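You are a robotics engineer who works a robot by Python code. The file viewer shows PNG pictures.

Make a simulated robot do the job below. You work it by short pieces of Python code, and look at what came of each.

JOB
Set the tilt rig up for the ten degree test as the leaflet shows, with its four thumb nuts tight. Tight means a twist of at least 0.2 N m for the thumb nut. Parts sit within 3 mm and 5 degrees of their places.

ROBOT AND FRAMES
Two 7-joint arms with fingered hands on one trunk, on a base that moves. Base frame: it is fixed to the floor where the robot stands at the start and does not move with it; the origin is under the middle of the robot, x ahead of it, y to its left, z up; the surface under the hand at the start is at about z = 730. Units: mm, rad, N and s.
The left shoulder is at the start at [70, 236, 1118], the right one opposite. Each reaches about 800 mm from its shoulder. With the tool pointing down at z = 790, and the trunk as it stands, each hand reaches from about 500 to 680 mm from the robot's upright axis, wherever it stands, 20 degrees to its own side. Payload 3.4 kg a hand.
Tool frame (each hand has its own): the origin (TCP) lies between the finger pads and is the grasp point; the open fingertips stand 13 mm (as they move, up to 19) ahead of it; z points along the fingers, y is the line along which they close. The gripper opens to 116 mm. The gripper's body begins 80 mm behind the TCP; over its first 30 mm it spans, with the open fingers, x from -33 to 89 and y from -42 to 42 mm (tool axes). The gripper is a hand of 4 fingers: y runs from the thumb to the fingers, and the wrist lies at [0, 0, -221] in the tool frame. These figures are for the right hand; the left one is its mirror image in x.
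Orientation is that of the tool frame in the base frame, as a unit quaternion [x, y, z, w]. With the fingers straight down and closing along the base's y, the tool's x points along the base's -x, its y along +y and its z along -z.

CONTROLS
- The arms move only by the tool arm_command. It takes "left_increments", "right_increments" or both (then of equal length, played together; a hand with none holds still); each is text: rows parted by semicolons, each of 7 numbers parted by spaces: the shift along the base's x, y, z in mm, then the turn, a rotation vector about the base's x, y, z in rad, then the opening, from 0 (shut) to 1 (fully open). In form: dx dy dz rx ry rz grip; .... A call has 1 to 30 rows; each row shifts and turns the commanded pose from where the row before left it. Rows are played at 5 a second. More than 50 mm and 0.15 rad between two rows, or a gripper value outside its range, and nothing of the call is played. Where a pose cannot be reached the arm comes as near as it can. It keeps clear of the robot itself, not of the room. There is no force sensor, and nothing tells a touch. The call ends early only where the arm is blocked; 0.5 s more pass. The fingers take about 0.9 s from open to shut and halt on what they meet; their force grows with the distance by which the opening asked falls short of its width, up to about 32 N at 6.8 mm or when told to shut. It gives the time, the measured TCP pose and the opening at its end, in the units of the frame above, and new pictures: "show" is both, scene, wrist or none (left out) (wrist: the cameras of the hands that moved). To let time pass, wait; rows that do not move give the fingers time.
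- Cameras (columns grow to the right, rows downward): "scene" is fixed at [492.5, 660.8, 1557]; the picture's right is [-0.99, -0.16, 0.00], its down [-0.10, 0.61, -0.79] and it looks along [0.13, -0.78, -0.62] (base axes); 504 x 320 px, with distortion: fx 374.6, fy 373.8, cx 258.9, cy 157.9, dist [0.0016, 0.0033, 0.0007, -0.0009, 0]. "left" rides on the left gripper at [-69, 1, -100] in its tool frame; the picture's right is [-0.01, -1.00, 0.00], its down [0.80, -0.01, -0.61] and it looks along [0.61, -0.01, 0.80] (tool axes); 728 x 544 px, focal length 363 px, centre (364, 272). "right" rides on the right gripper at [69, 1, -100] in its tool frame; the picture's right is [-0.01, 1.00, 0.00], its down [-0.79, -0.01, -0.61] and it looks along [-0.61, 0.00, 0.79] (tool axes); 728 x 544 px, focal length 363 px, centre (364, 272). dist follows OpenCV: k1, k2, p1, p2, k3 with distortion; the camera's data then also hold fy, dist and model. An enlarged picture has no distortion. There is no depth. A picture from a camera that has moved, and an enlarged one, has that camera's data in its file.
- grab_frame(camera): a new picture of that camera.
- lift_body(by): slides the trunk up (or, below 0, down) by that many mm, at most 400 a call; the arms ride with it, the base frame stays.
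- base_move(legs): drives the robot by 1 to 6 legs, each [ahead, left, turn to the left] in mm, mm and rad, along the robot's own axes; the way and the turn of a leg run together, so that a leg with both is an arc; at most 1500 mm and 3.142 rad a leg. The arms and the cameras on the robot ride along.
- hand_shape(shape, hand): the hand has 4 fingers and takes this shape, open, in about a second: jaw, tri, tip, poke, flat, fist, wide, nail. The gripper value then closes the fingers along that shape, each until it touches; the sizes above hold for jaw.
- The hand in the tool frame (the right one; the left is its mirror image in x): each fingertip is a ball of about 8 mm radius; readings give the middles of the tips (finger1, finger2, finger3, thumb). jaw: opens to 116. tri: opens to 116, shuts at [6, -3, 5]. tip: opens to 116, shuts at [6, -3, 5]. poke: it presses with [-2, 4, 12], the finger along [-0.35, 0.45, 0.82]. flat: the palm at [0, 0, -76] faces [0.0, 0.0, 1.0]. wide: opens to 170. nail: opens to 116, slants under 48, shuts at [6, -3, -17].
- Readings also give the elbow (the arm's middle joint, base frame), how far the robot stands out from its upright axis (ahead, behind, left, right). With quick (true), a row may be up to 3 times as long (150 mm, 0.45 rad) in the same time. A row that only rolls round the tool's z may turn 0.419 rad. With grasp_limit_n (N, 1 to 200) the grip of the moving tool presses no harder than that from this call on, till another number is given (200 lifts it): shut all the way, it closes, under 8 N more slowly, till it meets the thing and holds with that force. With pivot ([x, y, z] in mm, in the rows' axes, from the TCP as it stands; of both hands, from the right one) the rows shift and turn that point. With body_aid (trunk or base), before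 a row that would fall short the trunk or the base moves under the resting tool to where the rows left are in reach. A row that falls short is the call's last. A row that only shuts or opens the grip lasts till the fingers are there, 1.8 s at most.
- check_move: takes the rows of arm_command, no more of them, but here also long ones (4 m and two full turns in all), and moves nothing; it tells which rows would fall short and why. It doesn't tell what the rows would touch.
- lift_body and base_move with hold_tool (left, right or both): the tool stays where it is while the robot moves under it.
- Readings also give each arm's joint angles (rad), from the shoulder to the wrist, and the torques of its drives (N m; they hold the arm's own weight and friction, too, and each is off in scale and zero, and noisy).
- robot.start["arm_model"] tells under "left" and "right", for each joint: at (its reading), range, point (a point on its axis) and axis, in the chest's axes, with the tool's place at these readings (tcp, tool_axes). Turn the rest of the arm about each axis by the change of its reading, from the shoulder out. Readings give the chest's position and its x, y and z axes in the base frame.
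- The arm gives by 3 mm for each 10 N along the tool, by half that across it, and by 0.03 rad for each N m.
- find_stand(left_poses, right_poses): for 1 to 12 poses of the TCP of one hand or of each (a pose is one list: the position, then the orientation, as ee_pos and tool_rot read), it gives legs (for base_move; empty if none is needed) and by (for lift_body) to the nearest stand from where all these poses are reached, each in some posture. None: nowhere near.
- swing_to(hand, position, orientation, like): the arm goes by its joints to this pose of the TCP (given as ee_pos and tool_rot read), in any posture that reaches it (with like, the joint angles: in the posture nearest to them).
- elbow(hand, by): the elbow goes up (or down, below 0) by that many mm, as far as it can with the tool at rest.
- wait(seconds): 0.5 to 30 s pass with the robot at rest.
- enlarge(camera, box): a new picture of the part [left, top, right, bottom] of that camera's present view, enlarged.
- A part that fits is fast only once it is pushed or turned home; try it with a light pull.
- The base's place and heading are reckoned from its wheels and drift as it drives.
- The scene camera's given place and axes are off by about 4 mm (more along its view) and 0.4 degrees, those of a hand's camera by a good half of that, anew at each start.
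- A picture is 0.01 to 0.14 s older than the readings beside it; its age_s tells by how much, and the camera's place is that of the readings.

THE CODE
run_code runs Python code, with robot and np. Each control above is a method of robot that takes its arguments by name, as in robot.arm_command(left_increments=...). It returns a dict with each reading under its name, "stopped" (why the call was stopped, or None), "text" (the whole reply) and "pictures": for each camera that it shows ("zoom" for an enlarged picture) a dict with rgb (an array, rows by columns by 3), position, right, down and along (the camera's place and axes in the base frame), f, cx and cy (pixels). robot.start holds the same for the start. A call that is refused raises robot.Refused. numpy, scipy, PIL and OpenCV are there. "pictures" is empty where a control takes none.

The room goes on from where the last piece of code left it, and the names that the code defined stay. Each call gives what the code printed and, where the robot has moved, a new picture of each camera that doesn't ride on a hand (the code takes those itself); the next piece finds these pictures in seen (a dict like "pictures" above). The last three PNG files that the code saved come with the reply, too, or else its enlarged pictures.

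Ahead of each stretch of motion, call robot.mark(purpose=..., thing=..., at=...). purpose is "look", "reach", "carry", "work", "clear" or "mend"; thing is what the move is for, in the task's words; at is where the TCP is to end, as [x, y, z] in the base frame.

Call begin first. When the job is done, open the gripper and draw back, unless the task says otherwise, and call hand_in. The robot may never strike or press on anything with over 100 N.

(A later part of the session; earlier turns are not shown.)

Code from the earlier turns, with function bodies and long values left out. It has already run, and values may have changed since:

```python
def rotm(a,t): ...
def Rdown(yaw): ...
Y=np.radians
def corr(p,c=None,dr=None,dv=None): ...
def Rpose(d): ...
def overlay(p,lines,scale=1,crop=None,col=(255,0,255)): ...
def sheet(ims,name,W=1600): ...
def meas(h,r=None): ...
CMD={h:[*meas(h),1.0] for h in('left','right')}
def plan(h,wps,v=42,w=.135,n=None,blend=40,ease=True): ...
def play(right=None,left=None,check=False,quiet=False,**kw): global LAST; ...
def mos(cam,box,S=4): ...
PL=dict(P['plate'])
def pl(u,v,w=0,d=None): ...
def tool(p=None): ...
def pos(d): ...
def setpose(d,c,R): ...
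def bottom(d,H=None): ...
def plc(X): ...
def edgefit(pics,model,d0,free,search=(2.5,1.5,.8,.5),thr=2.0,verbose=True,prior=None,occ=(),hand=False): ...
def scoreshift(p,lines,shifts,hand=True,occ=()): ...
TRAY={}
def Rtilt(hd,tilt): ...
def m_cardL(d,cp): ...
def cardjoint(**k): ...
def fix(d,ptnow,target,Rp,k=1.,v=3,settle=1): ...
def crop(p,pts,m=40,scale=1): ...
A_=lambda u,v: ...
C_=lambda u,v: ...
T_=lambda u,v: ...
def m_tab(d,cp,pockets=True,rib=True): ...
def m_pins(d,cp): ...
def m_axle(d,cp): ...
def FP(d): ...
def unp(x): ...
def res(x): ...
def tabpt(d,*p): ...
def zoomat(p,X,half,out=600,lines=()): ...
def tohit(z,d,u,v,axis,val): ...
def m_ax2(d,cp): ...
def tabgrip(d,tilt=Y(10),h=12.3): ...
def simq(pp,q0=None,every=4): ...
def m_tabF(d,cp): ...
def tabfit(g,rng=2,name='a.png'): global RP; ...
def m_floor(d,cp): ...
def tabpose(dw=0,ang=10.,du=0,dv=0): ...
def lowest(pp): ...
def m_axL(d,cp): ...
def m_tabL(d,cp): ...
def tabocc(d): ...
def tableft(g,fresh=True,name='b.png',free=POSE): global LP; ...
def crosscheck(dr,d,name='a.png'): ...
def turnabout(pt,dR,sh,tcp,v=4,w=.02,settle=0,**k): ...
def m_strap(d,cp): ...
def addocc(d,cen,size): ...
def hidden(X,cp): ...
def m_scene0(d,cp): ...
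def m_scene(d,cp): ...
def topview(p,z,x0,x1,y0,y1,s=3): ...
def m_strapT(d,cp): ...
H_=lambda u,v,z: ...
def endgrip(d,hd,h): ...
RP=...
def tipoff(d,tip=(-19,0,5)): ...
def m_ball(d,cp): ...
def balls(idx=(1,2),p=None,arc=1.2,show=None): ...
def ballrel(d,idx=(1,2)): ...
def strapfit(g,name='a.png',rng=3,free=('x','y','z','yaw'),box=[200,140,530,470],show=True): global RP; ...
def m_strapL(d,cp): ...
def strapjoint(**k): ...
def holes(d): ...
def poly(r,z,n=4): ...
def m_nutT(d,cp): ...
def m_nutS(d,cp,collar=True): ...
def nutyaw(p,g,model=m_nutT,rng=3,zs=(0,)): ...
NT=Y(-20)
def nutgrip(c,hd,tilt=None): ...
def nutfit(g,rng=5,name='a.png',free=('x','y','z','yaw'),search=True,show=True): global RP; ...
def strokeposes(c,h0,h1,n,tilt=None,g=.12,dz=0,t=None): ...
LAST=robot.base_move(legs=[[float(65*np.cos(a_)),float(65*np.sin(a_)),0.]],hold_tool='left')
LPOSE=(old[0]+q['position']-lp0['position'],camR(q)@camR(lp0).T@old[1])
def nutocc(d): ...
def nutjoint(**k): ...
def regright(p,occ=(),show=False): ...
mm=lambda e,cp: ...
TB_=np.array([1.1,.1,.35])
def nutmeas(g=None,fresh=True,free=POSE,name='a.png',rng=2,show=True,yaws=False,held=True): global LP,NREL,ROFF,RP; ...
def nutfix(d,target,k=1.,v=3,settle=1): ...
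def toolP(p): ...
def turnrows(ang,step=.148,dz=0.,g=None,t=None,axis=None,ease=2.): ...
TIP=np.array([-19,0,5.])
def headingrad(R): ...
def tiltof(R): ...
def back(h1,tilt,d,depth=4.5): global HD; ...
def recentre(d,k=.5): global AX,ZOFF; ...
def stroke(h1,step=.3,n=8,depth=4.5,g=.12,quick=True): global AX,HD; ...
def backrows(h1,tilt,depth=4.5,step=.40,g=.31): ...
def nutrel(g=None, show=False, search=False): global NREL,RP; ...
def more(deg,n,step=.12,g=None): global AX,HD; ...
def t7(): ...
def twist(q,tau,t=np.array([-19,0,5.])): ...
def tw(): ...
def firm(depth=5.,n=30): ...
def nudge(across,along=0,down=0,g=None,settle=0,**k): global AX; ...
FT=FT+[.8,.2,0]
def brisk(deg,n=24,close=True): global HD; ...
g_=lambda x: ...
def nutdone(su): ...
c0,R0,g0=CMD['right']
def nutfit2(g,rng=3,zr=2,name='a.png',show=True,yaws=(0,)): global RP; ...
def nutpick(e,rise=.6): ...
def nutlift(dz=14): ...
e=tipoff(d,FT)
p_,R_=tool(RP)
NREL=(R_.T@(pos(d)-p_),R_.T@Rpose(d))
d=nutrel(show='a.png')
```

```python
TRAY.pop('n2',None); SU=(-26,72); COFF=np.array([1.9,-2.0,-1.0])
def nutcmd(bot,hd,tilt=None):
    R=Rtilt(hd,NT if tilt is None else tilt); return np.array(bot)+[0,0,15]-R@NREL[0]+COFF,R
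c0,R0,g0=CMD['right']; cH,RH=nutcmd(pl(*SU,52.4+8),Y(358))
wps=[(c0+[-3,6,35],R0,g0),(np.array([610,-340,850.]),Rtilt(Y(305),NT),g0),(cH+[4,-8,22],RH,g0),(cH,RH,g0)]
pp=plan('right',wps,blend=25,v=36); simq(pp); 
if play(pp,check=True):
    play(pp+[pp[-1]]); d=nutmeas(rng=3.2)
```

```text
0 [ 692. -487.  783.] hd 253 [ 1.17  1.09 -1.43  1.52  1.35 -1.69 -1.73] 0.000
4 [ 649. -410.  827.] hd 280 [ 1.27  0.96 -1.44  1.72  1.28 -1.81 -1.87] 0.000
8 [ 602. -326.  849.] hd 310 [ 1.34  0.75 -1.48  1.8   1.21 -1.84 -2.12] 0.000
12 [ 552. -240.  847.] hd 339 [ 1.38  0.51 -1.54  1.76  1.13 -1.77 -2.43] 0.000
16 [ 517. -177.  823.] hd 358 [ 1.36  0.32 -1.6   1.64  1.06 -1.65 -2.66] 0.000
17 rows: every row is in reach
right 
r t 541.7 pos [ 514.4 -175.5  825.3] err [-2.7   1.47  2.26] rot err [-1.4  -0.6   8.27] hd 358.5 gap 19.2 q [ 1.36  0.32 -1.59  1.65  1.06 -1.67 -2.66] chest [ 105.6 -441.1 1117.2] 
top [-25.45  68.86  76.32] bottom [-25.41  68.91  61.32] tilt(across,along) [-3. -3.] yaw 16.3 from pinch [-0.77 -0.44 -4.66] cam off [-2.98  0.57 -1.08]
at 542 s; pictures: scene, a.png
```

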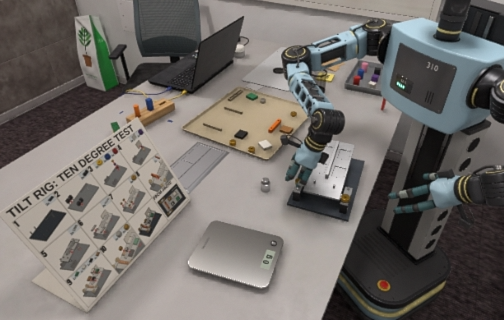

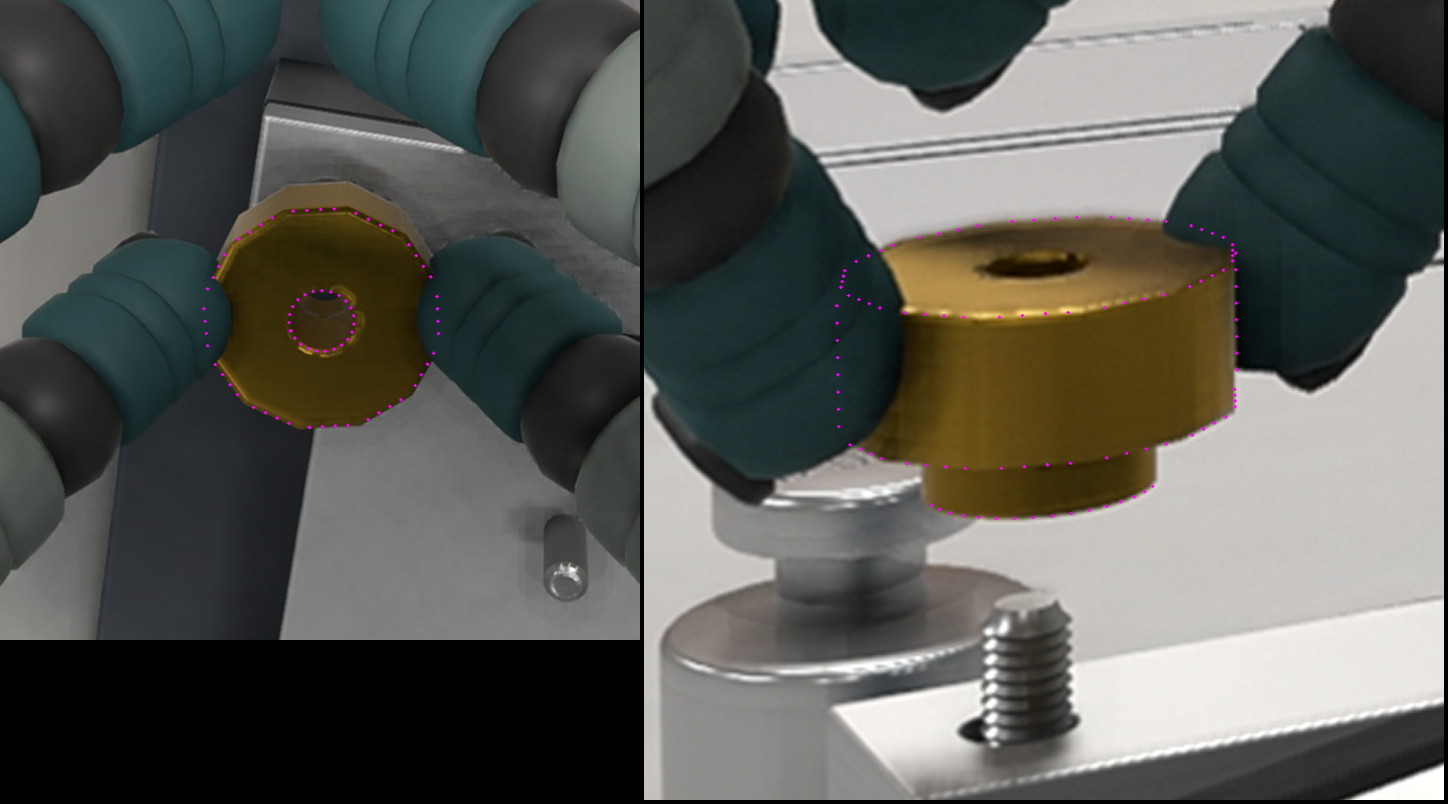

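```python
nutfix(d,pl(*SU,55.0),k=0,v=3.5); d=nutmeas(rng=2)
```

```text
r t 542.7 pos [ 517.8 -175.   818.7] err [-2.44  2.02  1.98] rot err [-1.4  -0.6   8.27] hd 358.5 gap 19.2 q [ 1.35  0.32 -1.6   1.64  1.05 -1.65 -2.67] chest [ 105.7 -441.1 1117.3] 
top [-26.06  73.27  69.92] bottom [-25.92  73.28  54.92] tilt(across,along) [ 1. -9.] yaw 15.1 from pinch [-0.92 -0.35 -4.38] cam off [-3.96  0.74 -1.39]
at 543 s; pictures: scene, a.png
```

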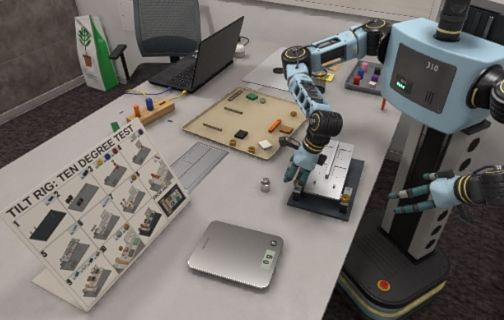

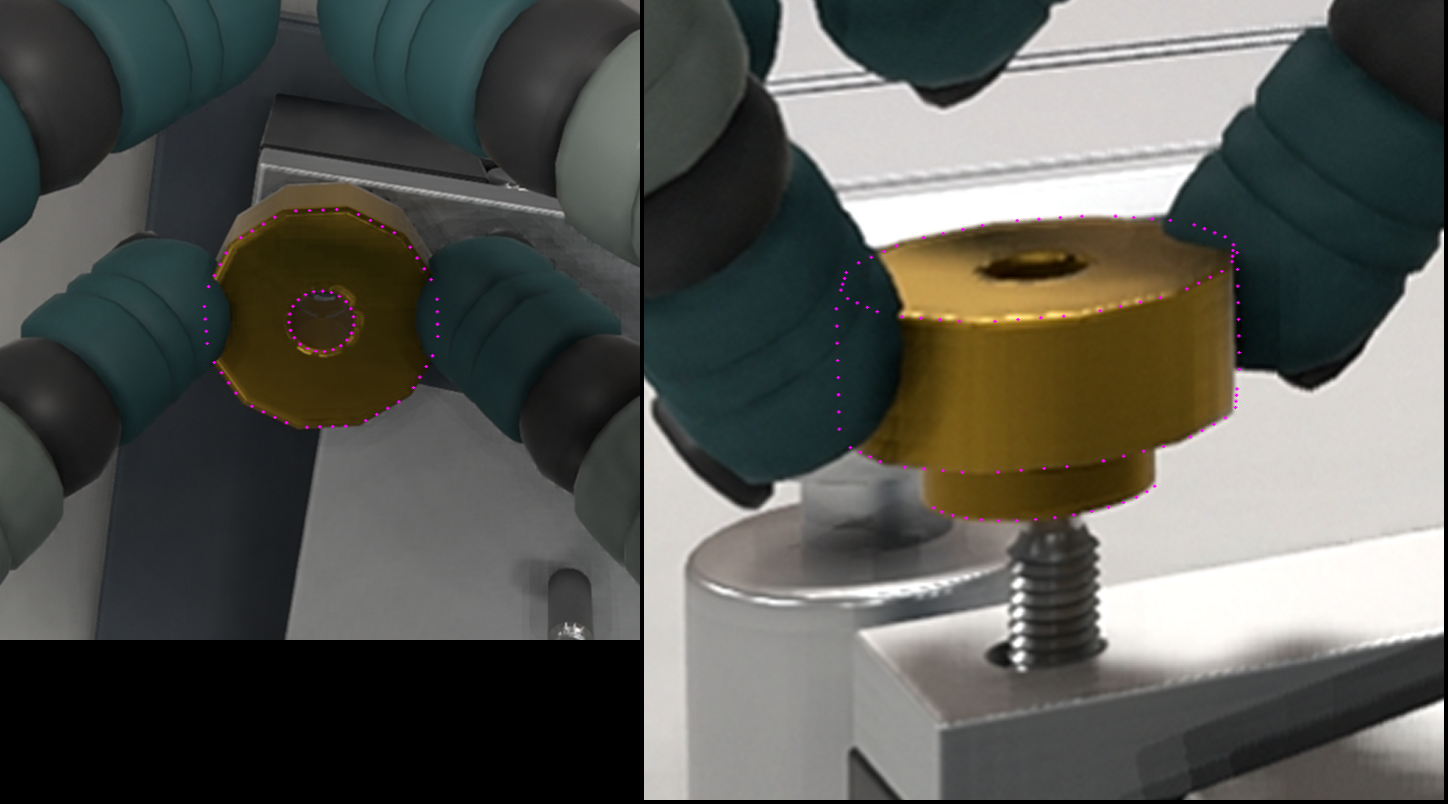

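```python
print(LAST['clock'],CMD['right'][0],SU); d=nutmeas(rng=1.2)
```

```text
542.7 [ 520.24 -177.02  816.72] (-26, 72)
top [-25.99  73.45  69.86] bottom [-25.89  73.49  54.86] tilt(across,along) [-2. -7.] yaw 19.0 from pinch [-0.8  -0.28 -4.41] cam off [-3.84  0.71 -1.51]
at 543 s; pictures: a.png
```

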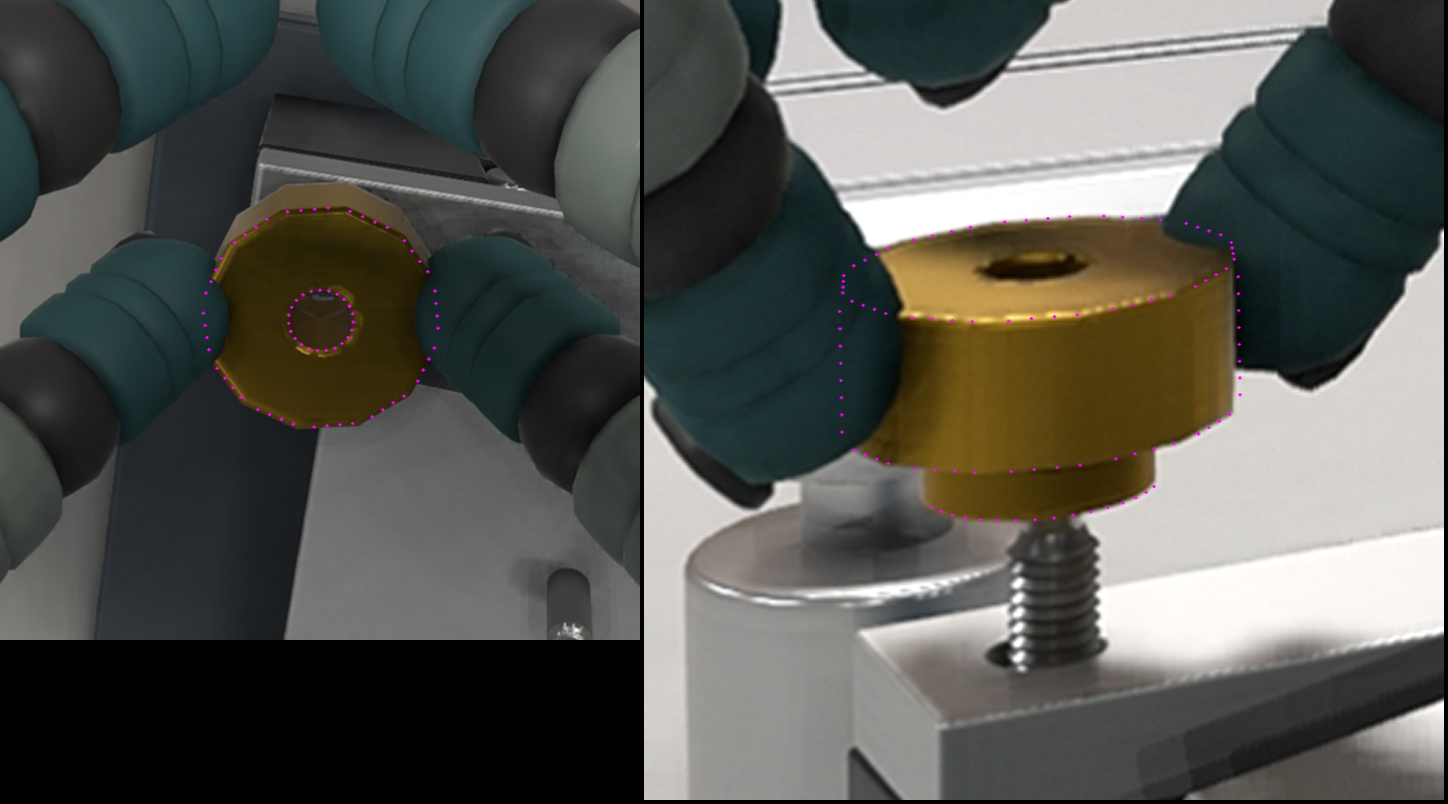

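```python
c0,R0,g0=CMD['right']; s=Rpose(PL)@[0,-1.3,0]
play([[c0+s*.8-[0,0,.7],R0,g0],[c0+s-[0,0,1.8],R0,g0],[c0+s-[0,0,3.0],R0,g0],[c0+s-[0,0,4.2],R0,g0]]); d=nutmeas(rng=1.6)
```

```text
r t 543.8 pos [ 518.6 -174.9  813.8] err [-0.37  1.86  1.28] rot err [-1.4  -0.6   8.27] hd 358.5 gap 19.2 q [ 1.35  0.32 -1.61  1.64  1.04 -1.64 -2.66] chest [ 105.6 -441.  1117.2] 
top [-25.31  71.91  65.68] bottom [-25.28  72.01  50.68] tilt(across,along) [-6. -3.] yaw 16.2 from pinch [-0.9  -0.41 -4.48] cam off [-3.18  1.16 -1.76]
at 544 s; pictures: scene, a.png
```

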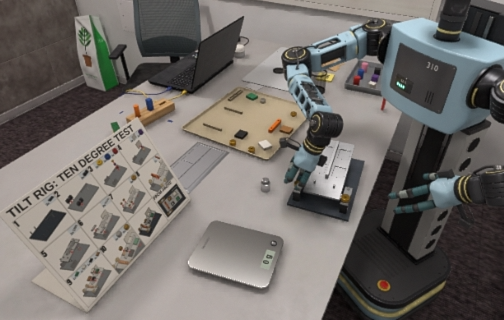

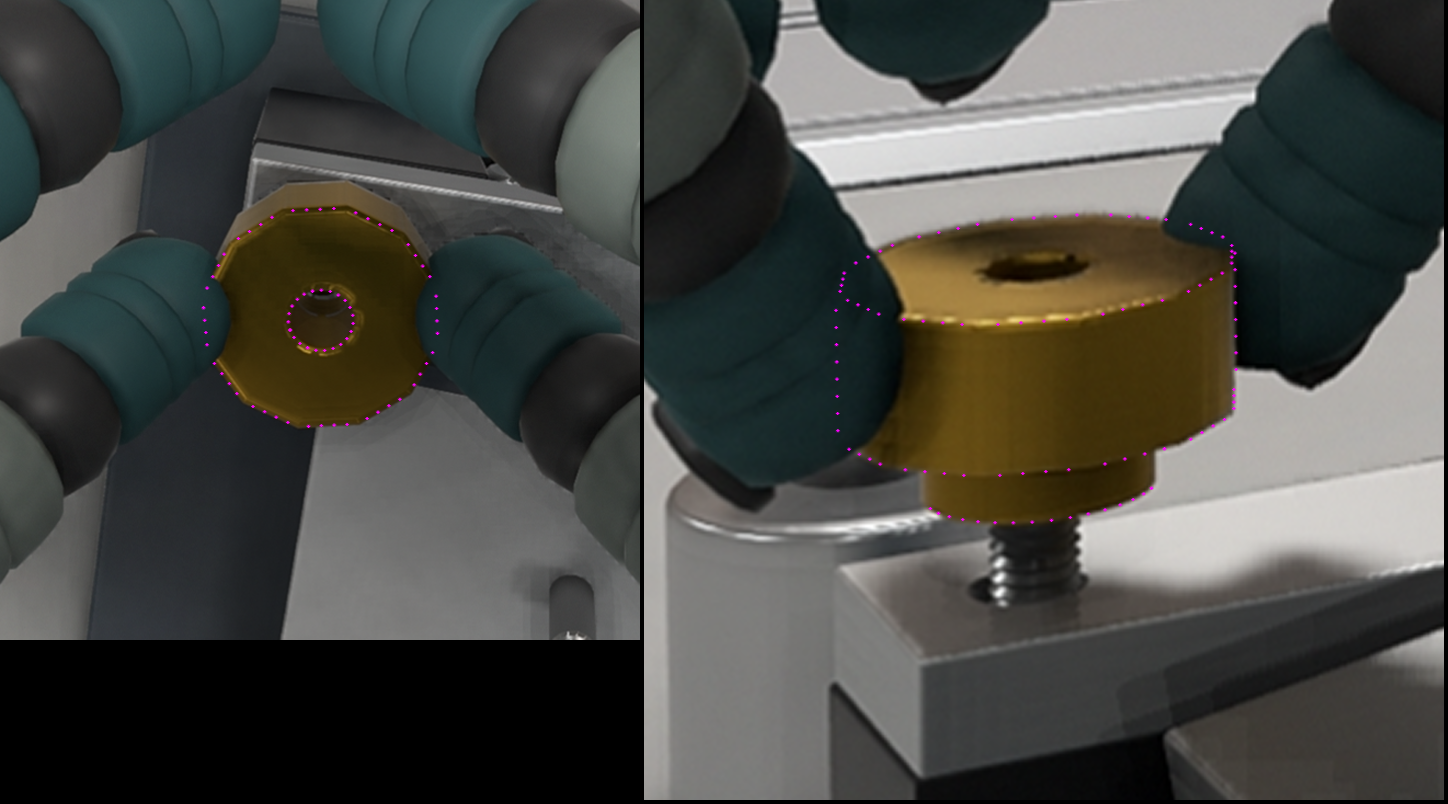

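```python
c0,R0,g0=CMD['right']; s=Rpose(PL)@[-.5,0,0]
play([[c0+s-[0,0,1.1],R0,g0],[c0+s-[0,0,2.2],R0,g0],[c0+s-[0,0,3.3],R0,g0]]); d=nutmeas(rng=1.2); print(LAST['right_joint torques'],LAST["right joints allow a turn about the tool's z of"])
```

```text
r t 544.5 pos [ 517.4 -175.2  811.6] err [-1.67  1.07  2.38] rot err [-1.4  -0.6   8.27] hd 358.5 gap 19.2 q [ 1.34  0.32 -1.61  1.63  1.04 -1.64 -2.66] chest [ 105.5 -441.1 1117.2] 
top [-25.63  72.    63.15] bottom [-25.54  72.06  48.15] tilt(across,along) [-3. -7.] yaw 17.3 from pinch [-1.13 -0.37 -4.46] cam off [-2.65  0.62  0.71]
[11.59, -1.09, 6.15, 0.65, -0.61, -0.03, 0.04] [6.109, -0.349]
at 545 s; pictures: scene, a.png
```

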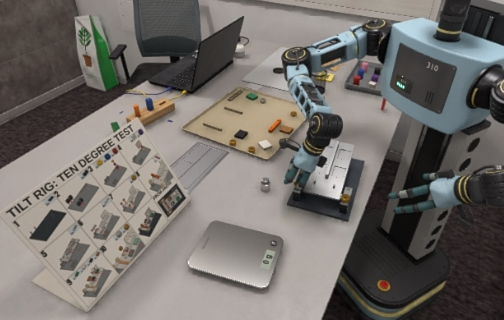

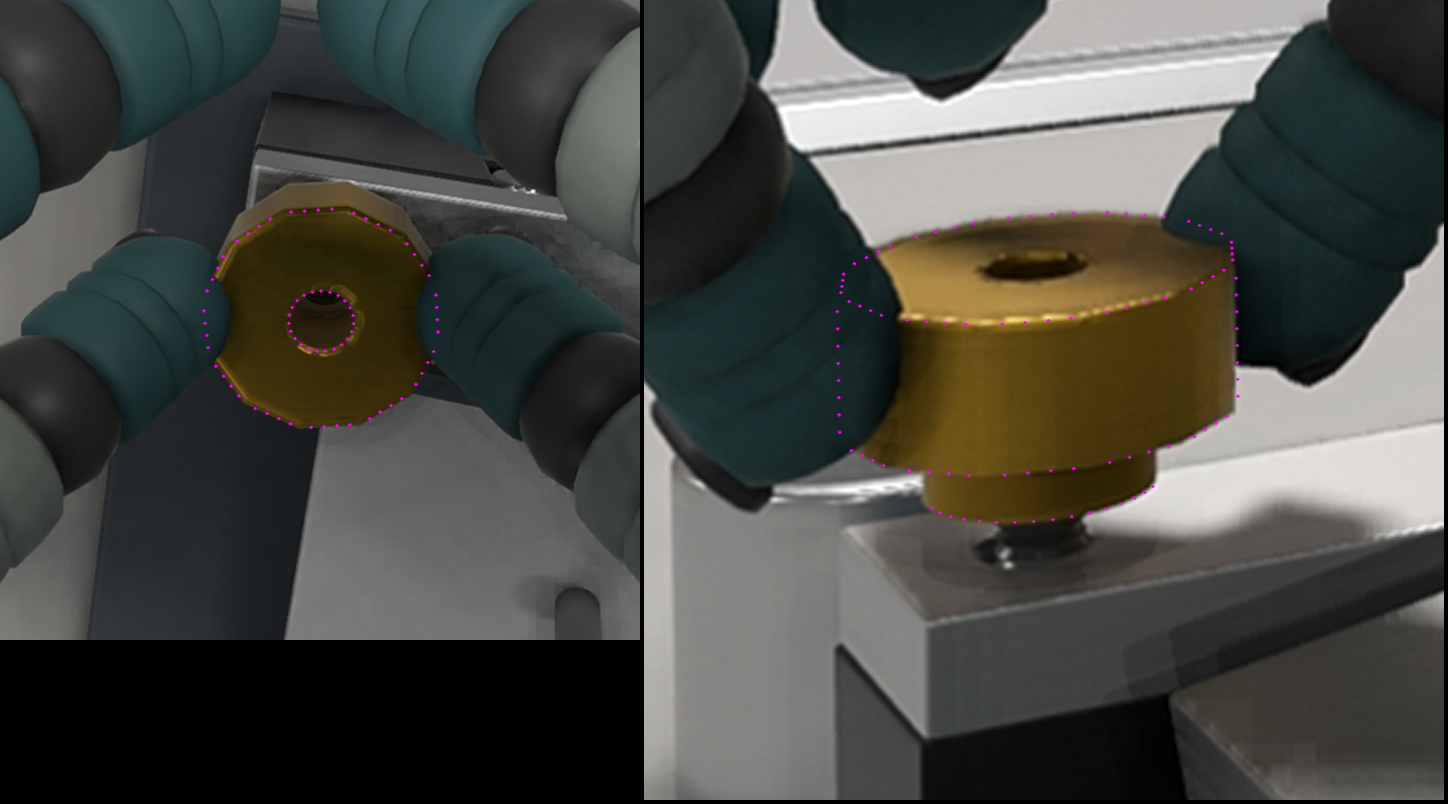

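```python
HD=Y(358); c0,R0,g0=CMD['right']; AX=c0+R0@TIP+np.array([0,0,4.46])+Rdown(HD)@[0,0,0]
p_,R_=toolP(RP); e=pos(d)-(p_+R_@FT); AX=c0+R0@TIP+e; print('AX',AX,plc(AX),'alt',c0+R0@(NREL[0]-TB_))
rows=turnrows(-Y(330),.26,-.9,axis=AX); simq(rows,every=2); print(play(rows,check=True))
```

```text
AX [ 501.82 -175.3   802.48] [-25.51  73.52  60.15] alt [ 502.55 -175.51  802.8 ]
0 [ 519. -178.  809.] hd 351 [ 1.33  0.3  -1.6   1.59  1.05 -1.67 -2.56] 0.000
2 [ 515. -186.  809.] hd 322 [ 1.28  0.21 -1.52  1.43  1.1  -1.81 -2.16] 0.000
4 [ 508. -191.  809.] hd 293 [ 1.24  0.16 -1.43  1.27  1.17 -1.89 -1.77] 0.000
6 [ 500. -192.  809.] hd 265 [ 1.19  0.13 -1.32  1.17  1.22 -1.93 -1.36] 0.000
8 [ 492. -189.  809.] hd 236 [ 1.14  0.16 -1.21  1.15  1.27 -1.92 -0.92] 0.000
10 [ 486. -183.  809.] hd 207 [ 1.06  0.22 -1.1   1.22  1.3  -1.85 -0.45] 0.000
12 [ 485. -175.  809.] hd 179 [ 0.97  0.3  -1.    1.35  1.28 -1.75  0.03] 0.000
14 [ 487. -166.  809.] hd 150 [ 0.87  0.37 -0.93  1.51  1.2  -1.64  0.54] 0.000
16 [ 493. -160.  809.] hd 121 [ 0.79  0.41 -0.89  1.66  1.04 -1.56  1.06] 0.000
18 [ 501. -158.  808.] hd 93 [ 0.72  0.4  -0.88  1.77  0.82 -1.56  1.6 ] 0.000
20 [ 510. -160.  808.] hd 64 [ 0.68  0.34 -0.88  1.81  0.59 -1.65  2.1 ] 0.000
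22 [ 516. -166.  808.] hd 35 [ 0.66  0.23 -0.87  1.77  0.38 -1.8   2.55] 0.000
23 [ 517. -168.  808.] hd 28 [ 0.65  0.2  -0.86  1.75  0.33 -1.85  2.66] 0.000
24 rows: every row is in reach
right 
True
at 545 s; pictures: scene
```

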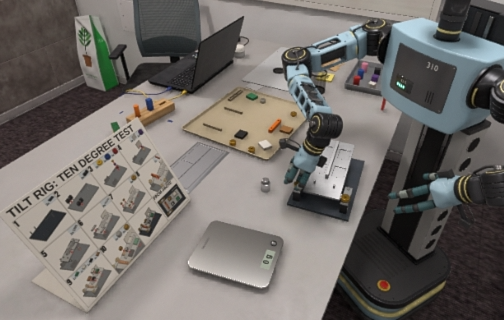

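```python
robot.mark(purpose='work',thing='second thumb nut',at=rows[-1][0].round().tolist())
play(rows,quick=True); HD=Y(28); AX=AX-[0,0,.9]; d=nutmeas(rng=1.6,yaws=True); ZOFF=plc(AX)[2]-plc(pos(d))[2]; print(ZOFF,LAST['right_joint torques'],LPOSE[0]); TURN=330
```

```text
r t 549.9 pos [ 516.2 -166.7  810.9] err [-1.04  0.81  2.58] rot err [0.3  2.9  5.99] hd 28.3 gap 19.2 q [ 0.87  0.33 -1.11  1.75  0.59 -1.75  2.87] chest [ 105.5 -442.  1119.3] 
top [-25.52  72.28  62.23] bottom [-25.47  72.48  47.23] tilt(across,along) [ -8. -11.] yaw 19.6 from pinch [-1.87  0.46 -3.84] cam off [-1.76  1.04 -0.22]
-2.9838250523279157 [10.14, -3.24, 4.32, 3.95, 0.31, 0.32, 0.14] [123.77  15.52 925.91]
at 550 s; pictures: scene, a.png
```

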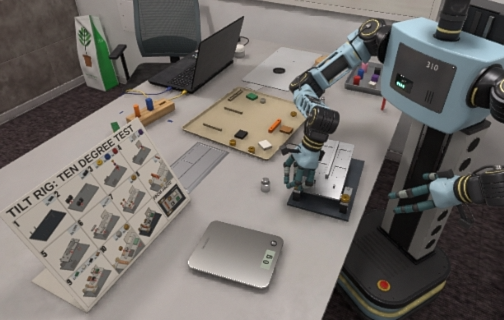

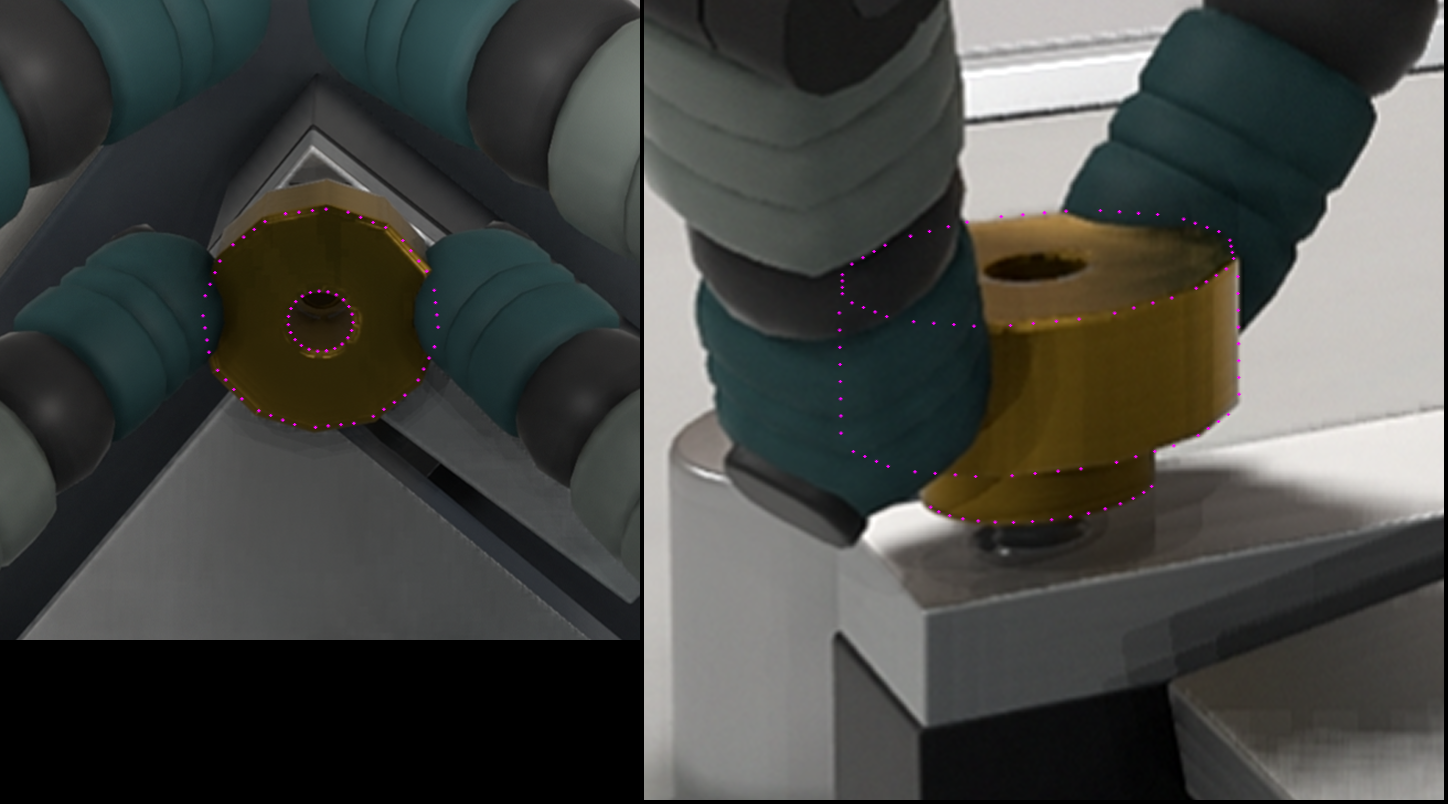

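```python
d=back(Y(364),Y(-12),d); recentre(d,.5)
```

```text
18 rows: every row is in reach
right 
r t 554.8 pos [ 517.6 -173.   808. ] err [-1.72  1.07  2.08] rot err [-4.34 -1.2  10.16] hd 4.6 gap 37.9 q [ 1.38  0.36 -1.63  1.59  1.18 -1.51 -2.83] chest [ 105.1 -440.1 1121.4] 
top [-25.5  72.5  62.1] bottom [-25.5  72.5  47.1] tilt(across,along) [0. 0.] yaw 20.6 from pinch [ 0.84  0.65 -6.42] cam off [-1.64  1.51 -1.58]
  left cam [123.31  15.56 925.97] t7 0.03
  axis [ 502.27 -175.59  802.54] seen [ 502.71 -175.88  803.5 ]
at 555 s; pictures: scene, a.png
```

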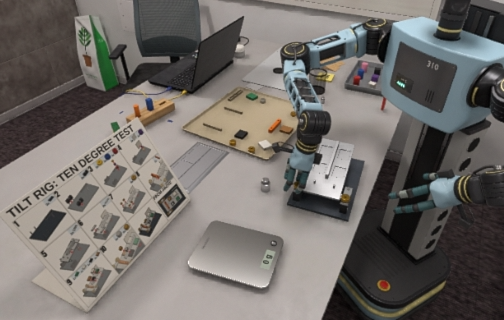

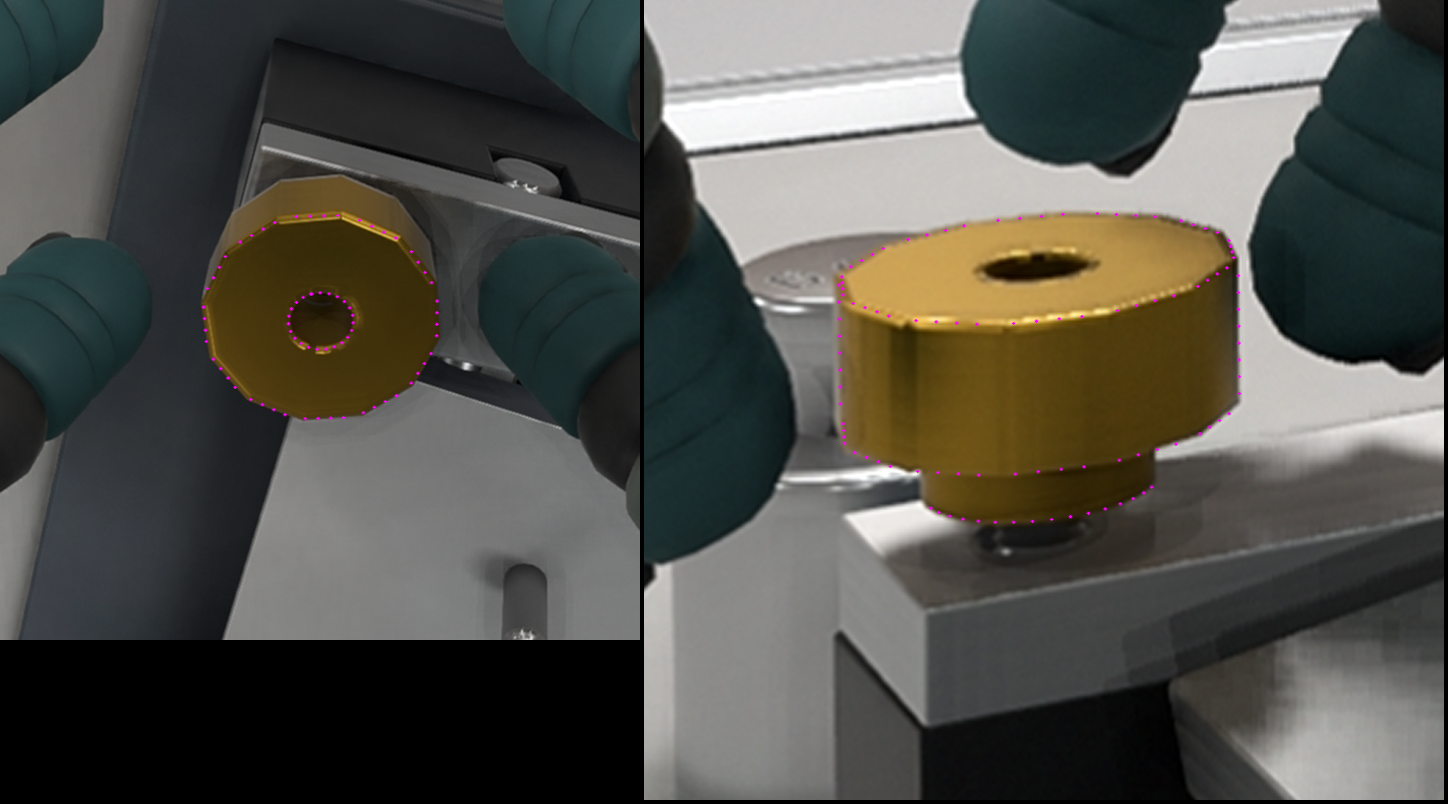

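```python
for k in range(2):
    h0=HD; stroke(Y(31)); TURN+=np.degrees(h0-HD)
    d=back(Y(364),Y(-12),d); recentre(d,.4); print('TURN',TURN,'expected bottom %.2f'%(48.15-TURN/360))
    p_,R_=toolP(RP); e=pos(d)-(p_+R_@FT)
    if np.hypot(*e[:2])>2.5 or abs(plc(bottom(d))[2]-(48.15-TURN/360))>.5: print('check'); break
```

```text
24 rows: every row is in reach
right 
r t 560.2 pos [ 516.1 -165.2  809.3] err [-1.2   1.35  3.34] rot err [4.18 4.43 9.53] hd 31.5 gap 17.1 q [ 0.93  0.33 -1.09  1.66  0.77 -1.74  2.77] chest [ 104.4 -441.7 1118.8] 
  torques [11.53, -2.78, 5.13, 3.88, 0.1, 0.14, 0.1]
18 rows: every row is in reach
right 
r t 564.9 pos [ 517.  -173.3  810.2] err [-2.77  1.06  4.24] rot err [-5.84  2.73  4.01] hd 4.3 gap 37.1 q [ 1.38  0.36 -1.62  1.59  1.19 -1.52 -2.83] chest [ 104.5 -441.6 1119.9] 
top [-25.56  72.1   61.35] bottom [-25.56  72.1   46.35] tilt(across,along) [0. 0.] yaw 12.7 from pinch [-0.23  0.45 -1.85] cam off [-2.05  1.47 -0.89]
  left cam [123.27  15.62 925.91] t7 0.01
  axis [ 502.19 -175.78  800.56] seen [ 502.07 -176.06  798.97]
TURN 663.0 expected bottom 46.31
24 rows: every row is in reach
right 
r t 570.3 pos [ 515.5 -166.3  808.4] err [-1.73  0.44  4.43] rot err [-1.75  5.07  4.62] hd 31.3 gap 18.3 q [ 0.93  0.32 -1.09  1.65  0.77 -1.74  2.77] chest [ 105.5 -441.5 1119.3] 
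  torques [11.39, -1.89, 5.5, 3.34, -0.16, -0.12, 0.1]
18 rows: every row is in reach
right 
r t 575.1 pos [ 518.4 -174.4  807.6] err [-1.29  0.15  3.63] rot err [-1.59  0.89  2.43] hd 4.2 gap 35.3 q [ 1.4   0.36 -1.65  1.6   1.2  -1.5  -2.82] chest [ 104.7 -441.8 1118. ] 
top [-25.57  72.1   60.46] bottom [-25.57  72.1   45.46] tilt(across,along) [0. 0.] yaw 20.4 from pinch [-0.66 -1.08 -3.66] cam off [-2.14 -0.37 -0.42]
  left cam [123.38  15.5  926.01] t7 0.03
  axis [ 501.89 -175.36  799.3 ] seen [ 501.45 -174.74  798.79]
TURN 996.0 expected bottom 45.38
at 575 s; pictures: scene, a.png
```

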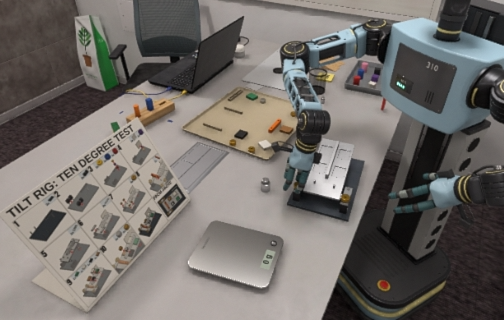

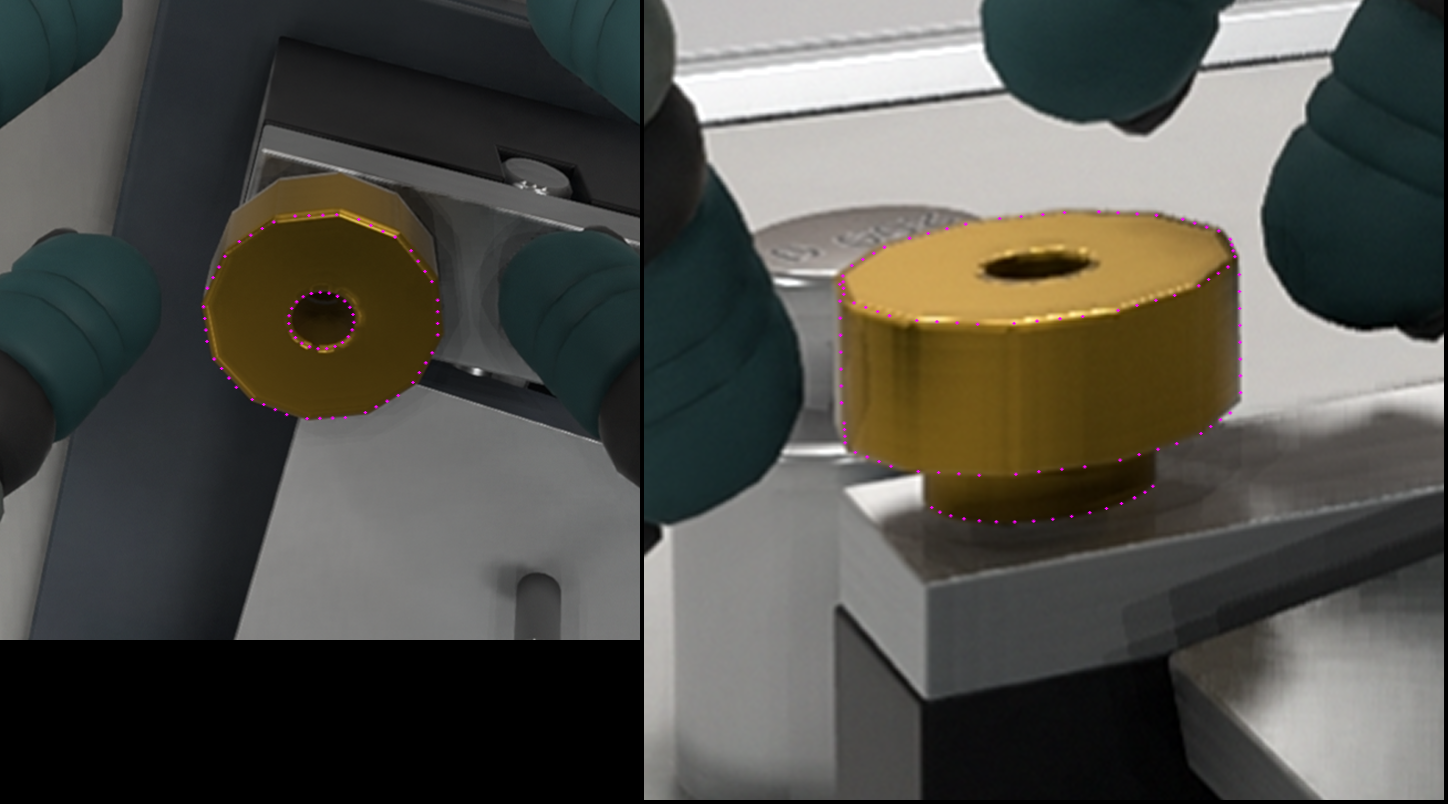

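```python
h0=HD; stroke(Y(31)); TURN+=np.degrees(h0-HD); tw()
d=back(Y(364),Y(-12),d,depth=5); recentre(d,.5); print('TURN',TURN,'expected bottom %.2f'%(48.15-TURN/360)); tw()
```

```text
24 rows: every row is in reach
right 
r t 580.5 pos [ 516.1 -165.7  809.1] err [-0.83  0.62  6.39] rot err [3.14 2.3  4.91] hd 31.2 gap 17.8 q [ 0.92  0.33 -1.09  1.66  0.76 -1.74  2.78] chest [ 104.3 -440.4 1119. ] 
  torques [11.06, -1.92, 5.4, 3.48, -0.11, -0.15, 0.1]
  twist 0.12 moments [-0.17  0.03  0.1 ]
18 rows: every row is in reach
right 
r t 585.3 pos [ 517.4 -174.4  807.1] err [-2.   -0.26  4.89] rot err [-1.59  0.89  2.43] hd 4.2 gap 36.4 q [ 1.38  0.36 -1.63  1.6   1.19 -1.51 -2.83] chest [ 104.1 -440.7 1119. ] 
top [-25.53  72.35  59.49] bottom [-25.53  72.35  44.49] tilt(across,along) [0. 0.] yaw 11.3 from pinch [-0.36 -0.22 -3.7 ] cam off [-1.83  0.55 -1.75]
  left cam [123.32  15.62 925.92] t7 0.01
  axis [ 501.71 -175.26  797.72] seen [ 501.52 -175.16  797.07]
TURN 1329.0 expected bottom 44.46
  twist 0.00 moments [0.09 0.22 0.01]
at 585 s; pictures: scene, a.png
```

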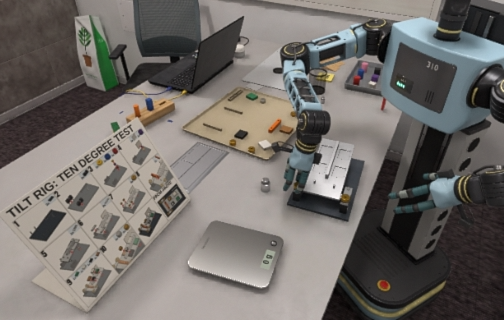

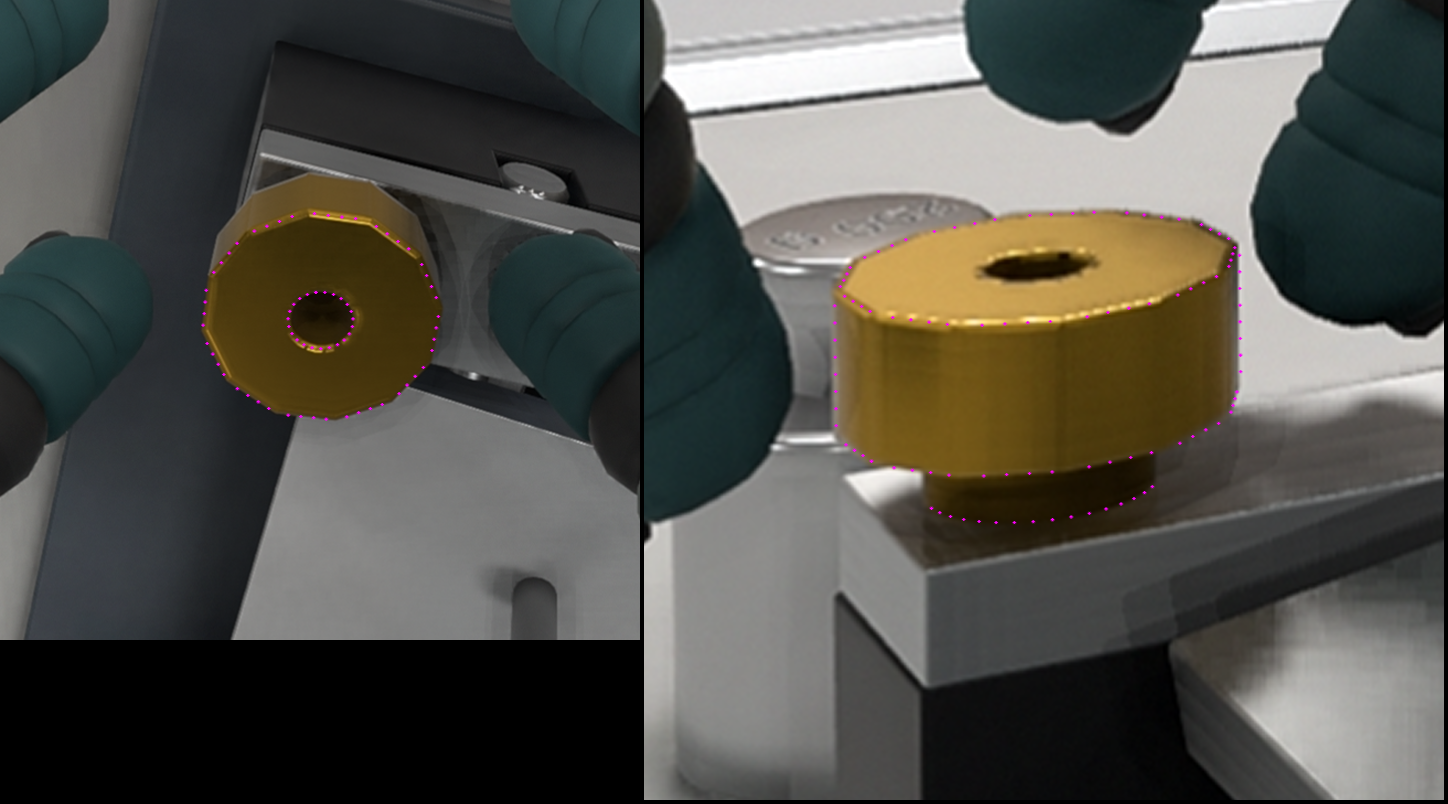

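```python
h0=HD; stroke(Y(194),step=.22,n=16,depth=5,g=.08); TURN+=np.degrees(h0-HD); tw()
p_,R_=tool(); NREL=(FT+R_.T@[0,0,4.8],R_.T@rotm([0,0,1],d['yaw']-Y(168))); d2=nutrel(show='a.png'); print('expected nut-hand',(np.degrees(d['yaw']-Y(364-1.5))%30-15))
```

```text
18 rows: every row is in reach
right 
r t 589.5 pos [ 484.5 -179.   805.3] err [-0.18  0.51  4.21] rot err [ 1.11  2.67 -0.56] hd 194.0 gap 20.8 q [ 1.14  0.34 -1.28  1.42  1.36 -1.66 -0.1 ] chest [ 104.7 -440.7 1119.3] 
  torques [12.35, -1.5, 6.9, 3.28, 0.58, 0.31, 0.09]
  twist 0.12 moments [-0.37  0.55  0.09]
cmd hd 194.0 nut-hand 0.9 from pinch [-0.62 -0.33 -4.64] t5-7 [0.58, 0.31, 0.09] rot err z -0.6 tips [-18.8  16.8   4.2 -19.  -17.7   3.1]
expected nut-hand -6.232200934465311
at 592 s; pictures: scene, a.png
```

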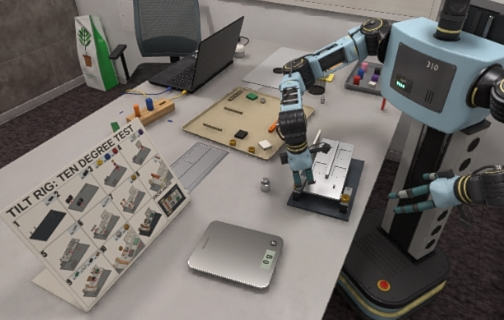

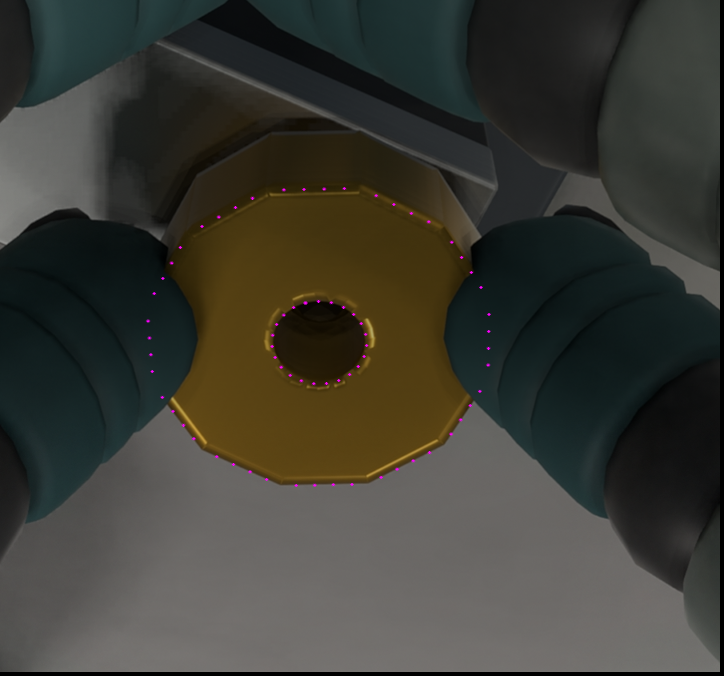

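```python
more(60,16,step=.14); TURN+=60; tw(); d2=nutrel(show='a.png')
```

```text
twist 0.14 moments [0.18 0.46 0.15]
cmd hd 134.0 nut-hand 4.2 from pinch [-0.55 -0.05 -4.53] t5-7 [0.42, 0.27, 0.15] rot err z 3.3 tips [-18.8  16.8   4.2 -19.  -17.7   3.1]
at 599 s; pictures: scene, a.png
```

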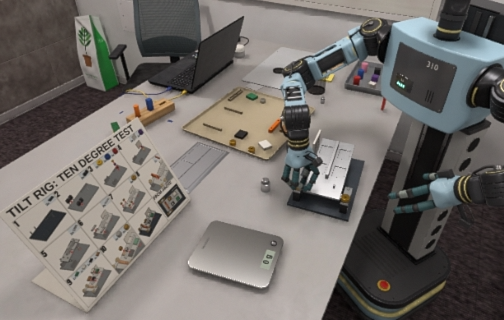

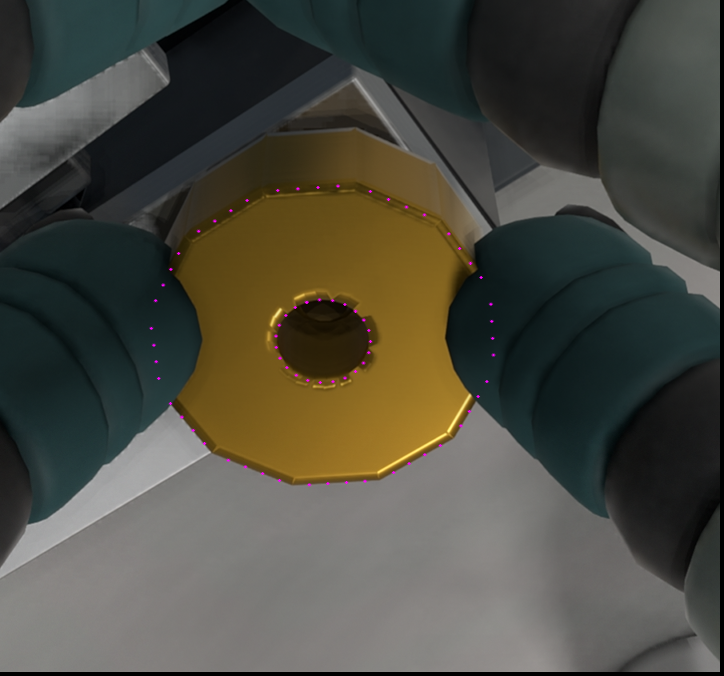

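```python
more(55,19,step=.14,g=.05); TURN+=55; tw(); d2=nutrel(show='a.png'); print(LAST['clock'])
```

```text
twist 0.31 moments [-0.39  0.69  0.28]
cmd hd 79.0 nut-hand -13.9 from pinch [-0.64 -0.05 -4.55] t5-7 [-0.62, 0.49, 0.28] rot err z 8.9 tips [-18.8  16.7   2.8 -19.  -17.7   3.1]
603.3
at 606 s; pictures: scene, a.png
```

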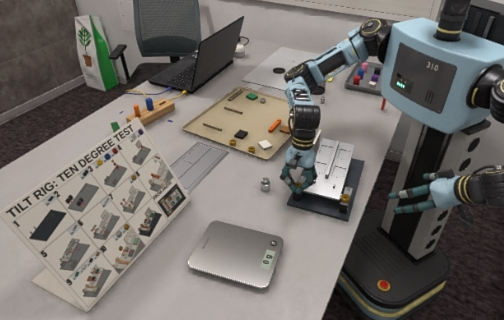

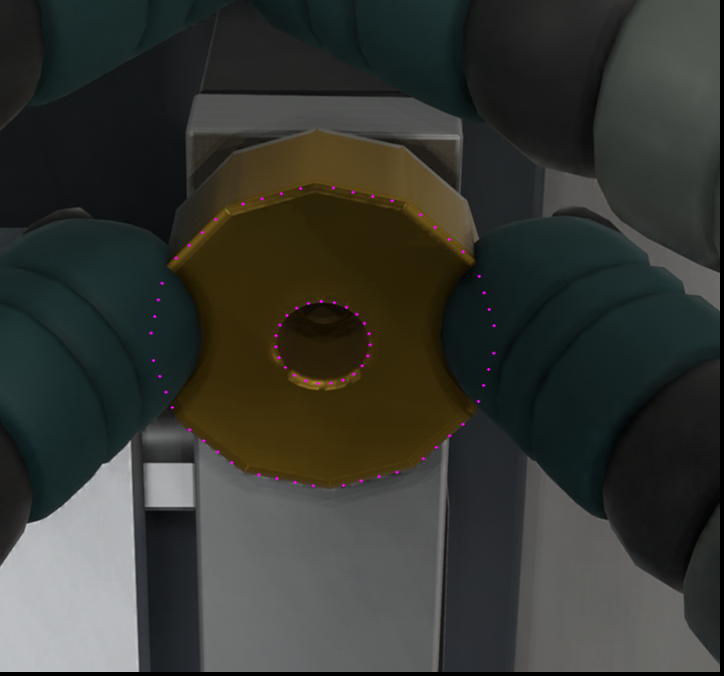

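```python
brisk(30,n=23,close=False); g=setpose(d,pl(-25.55,72.2,59.0),np.eye(3)); d=nutmeas(g,held=False,rng=1.2,yaws=True,free=['x','y','z','yaw']); tw(); print(LPOSE[0], 'nut yaw before',np.degrees(d2['yaw'])%30)
```

```text
twist 0.30 [-0.44 -0.15  0.26] rot err z 8.2 611.5
top [-25.77  72.22  59.2 ] bottom [-25.77  72.22  44.2 ] tilt(across,along) [0. 0.] yaw 27.9 from pinch [-1.2  -1.05 -2.68] cam off [-2.71  1.11 -0.69]
  twist 0.03 moments [0.01 0.2  0.03]
[123.11  15.42 925.61] nut yaw before 20.46404836561736
at 611 s; pictures: scene, b.png, a.png
```

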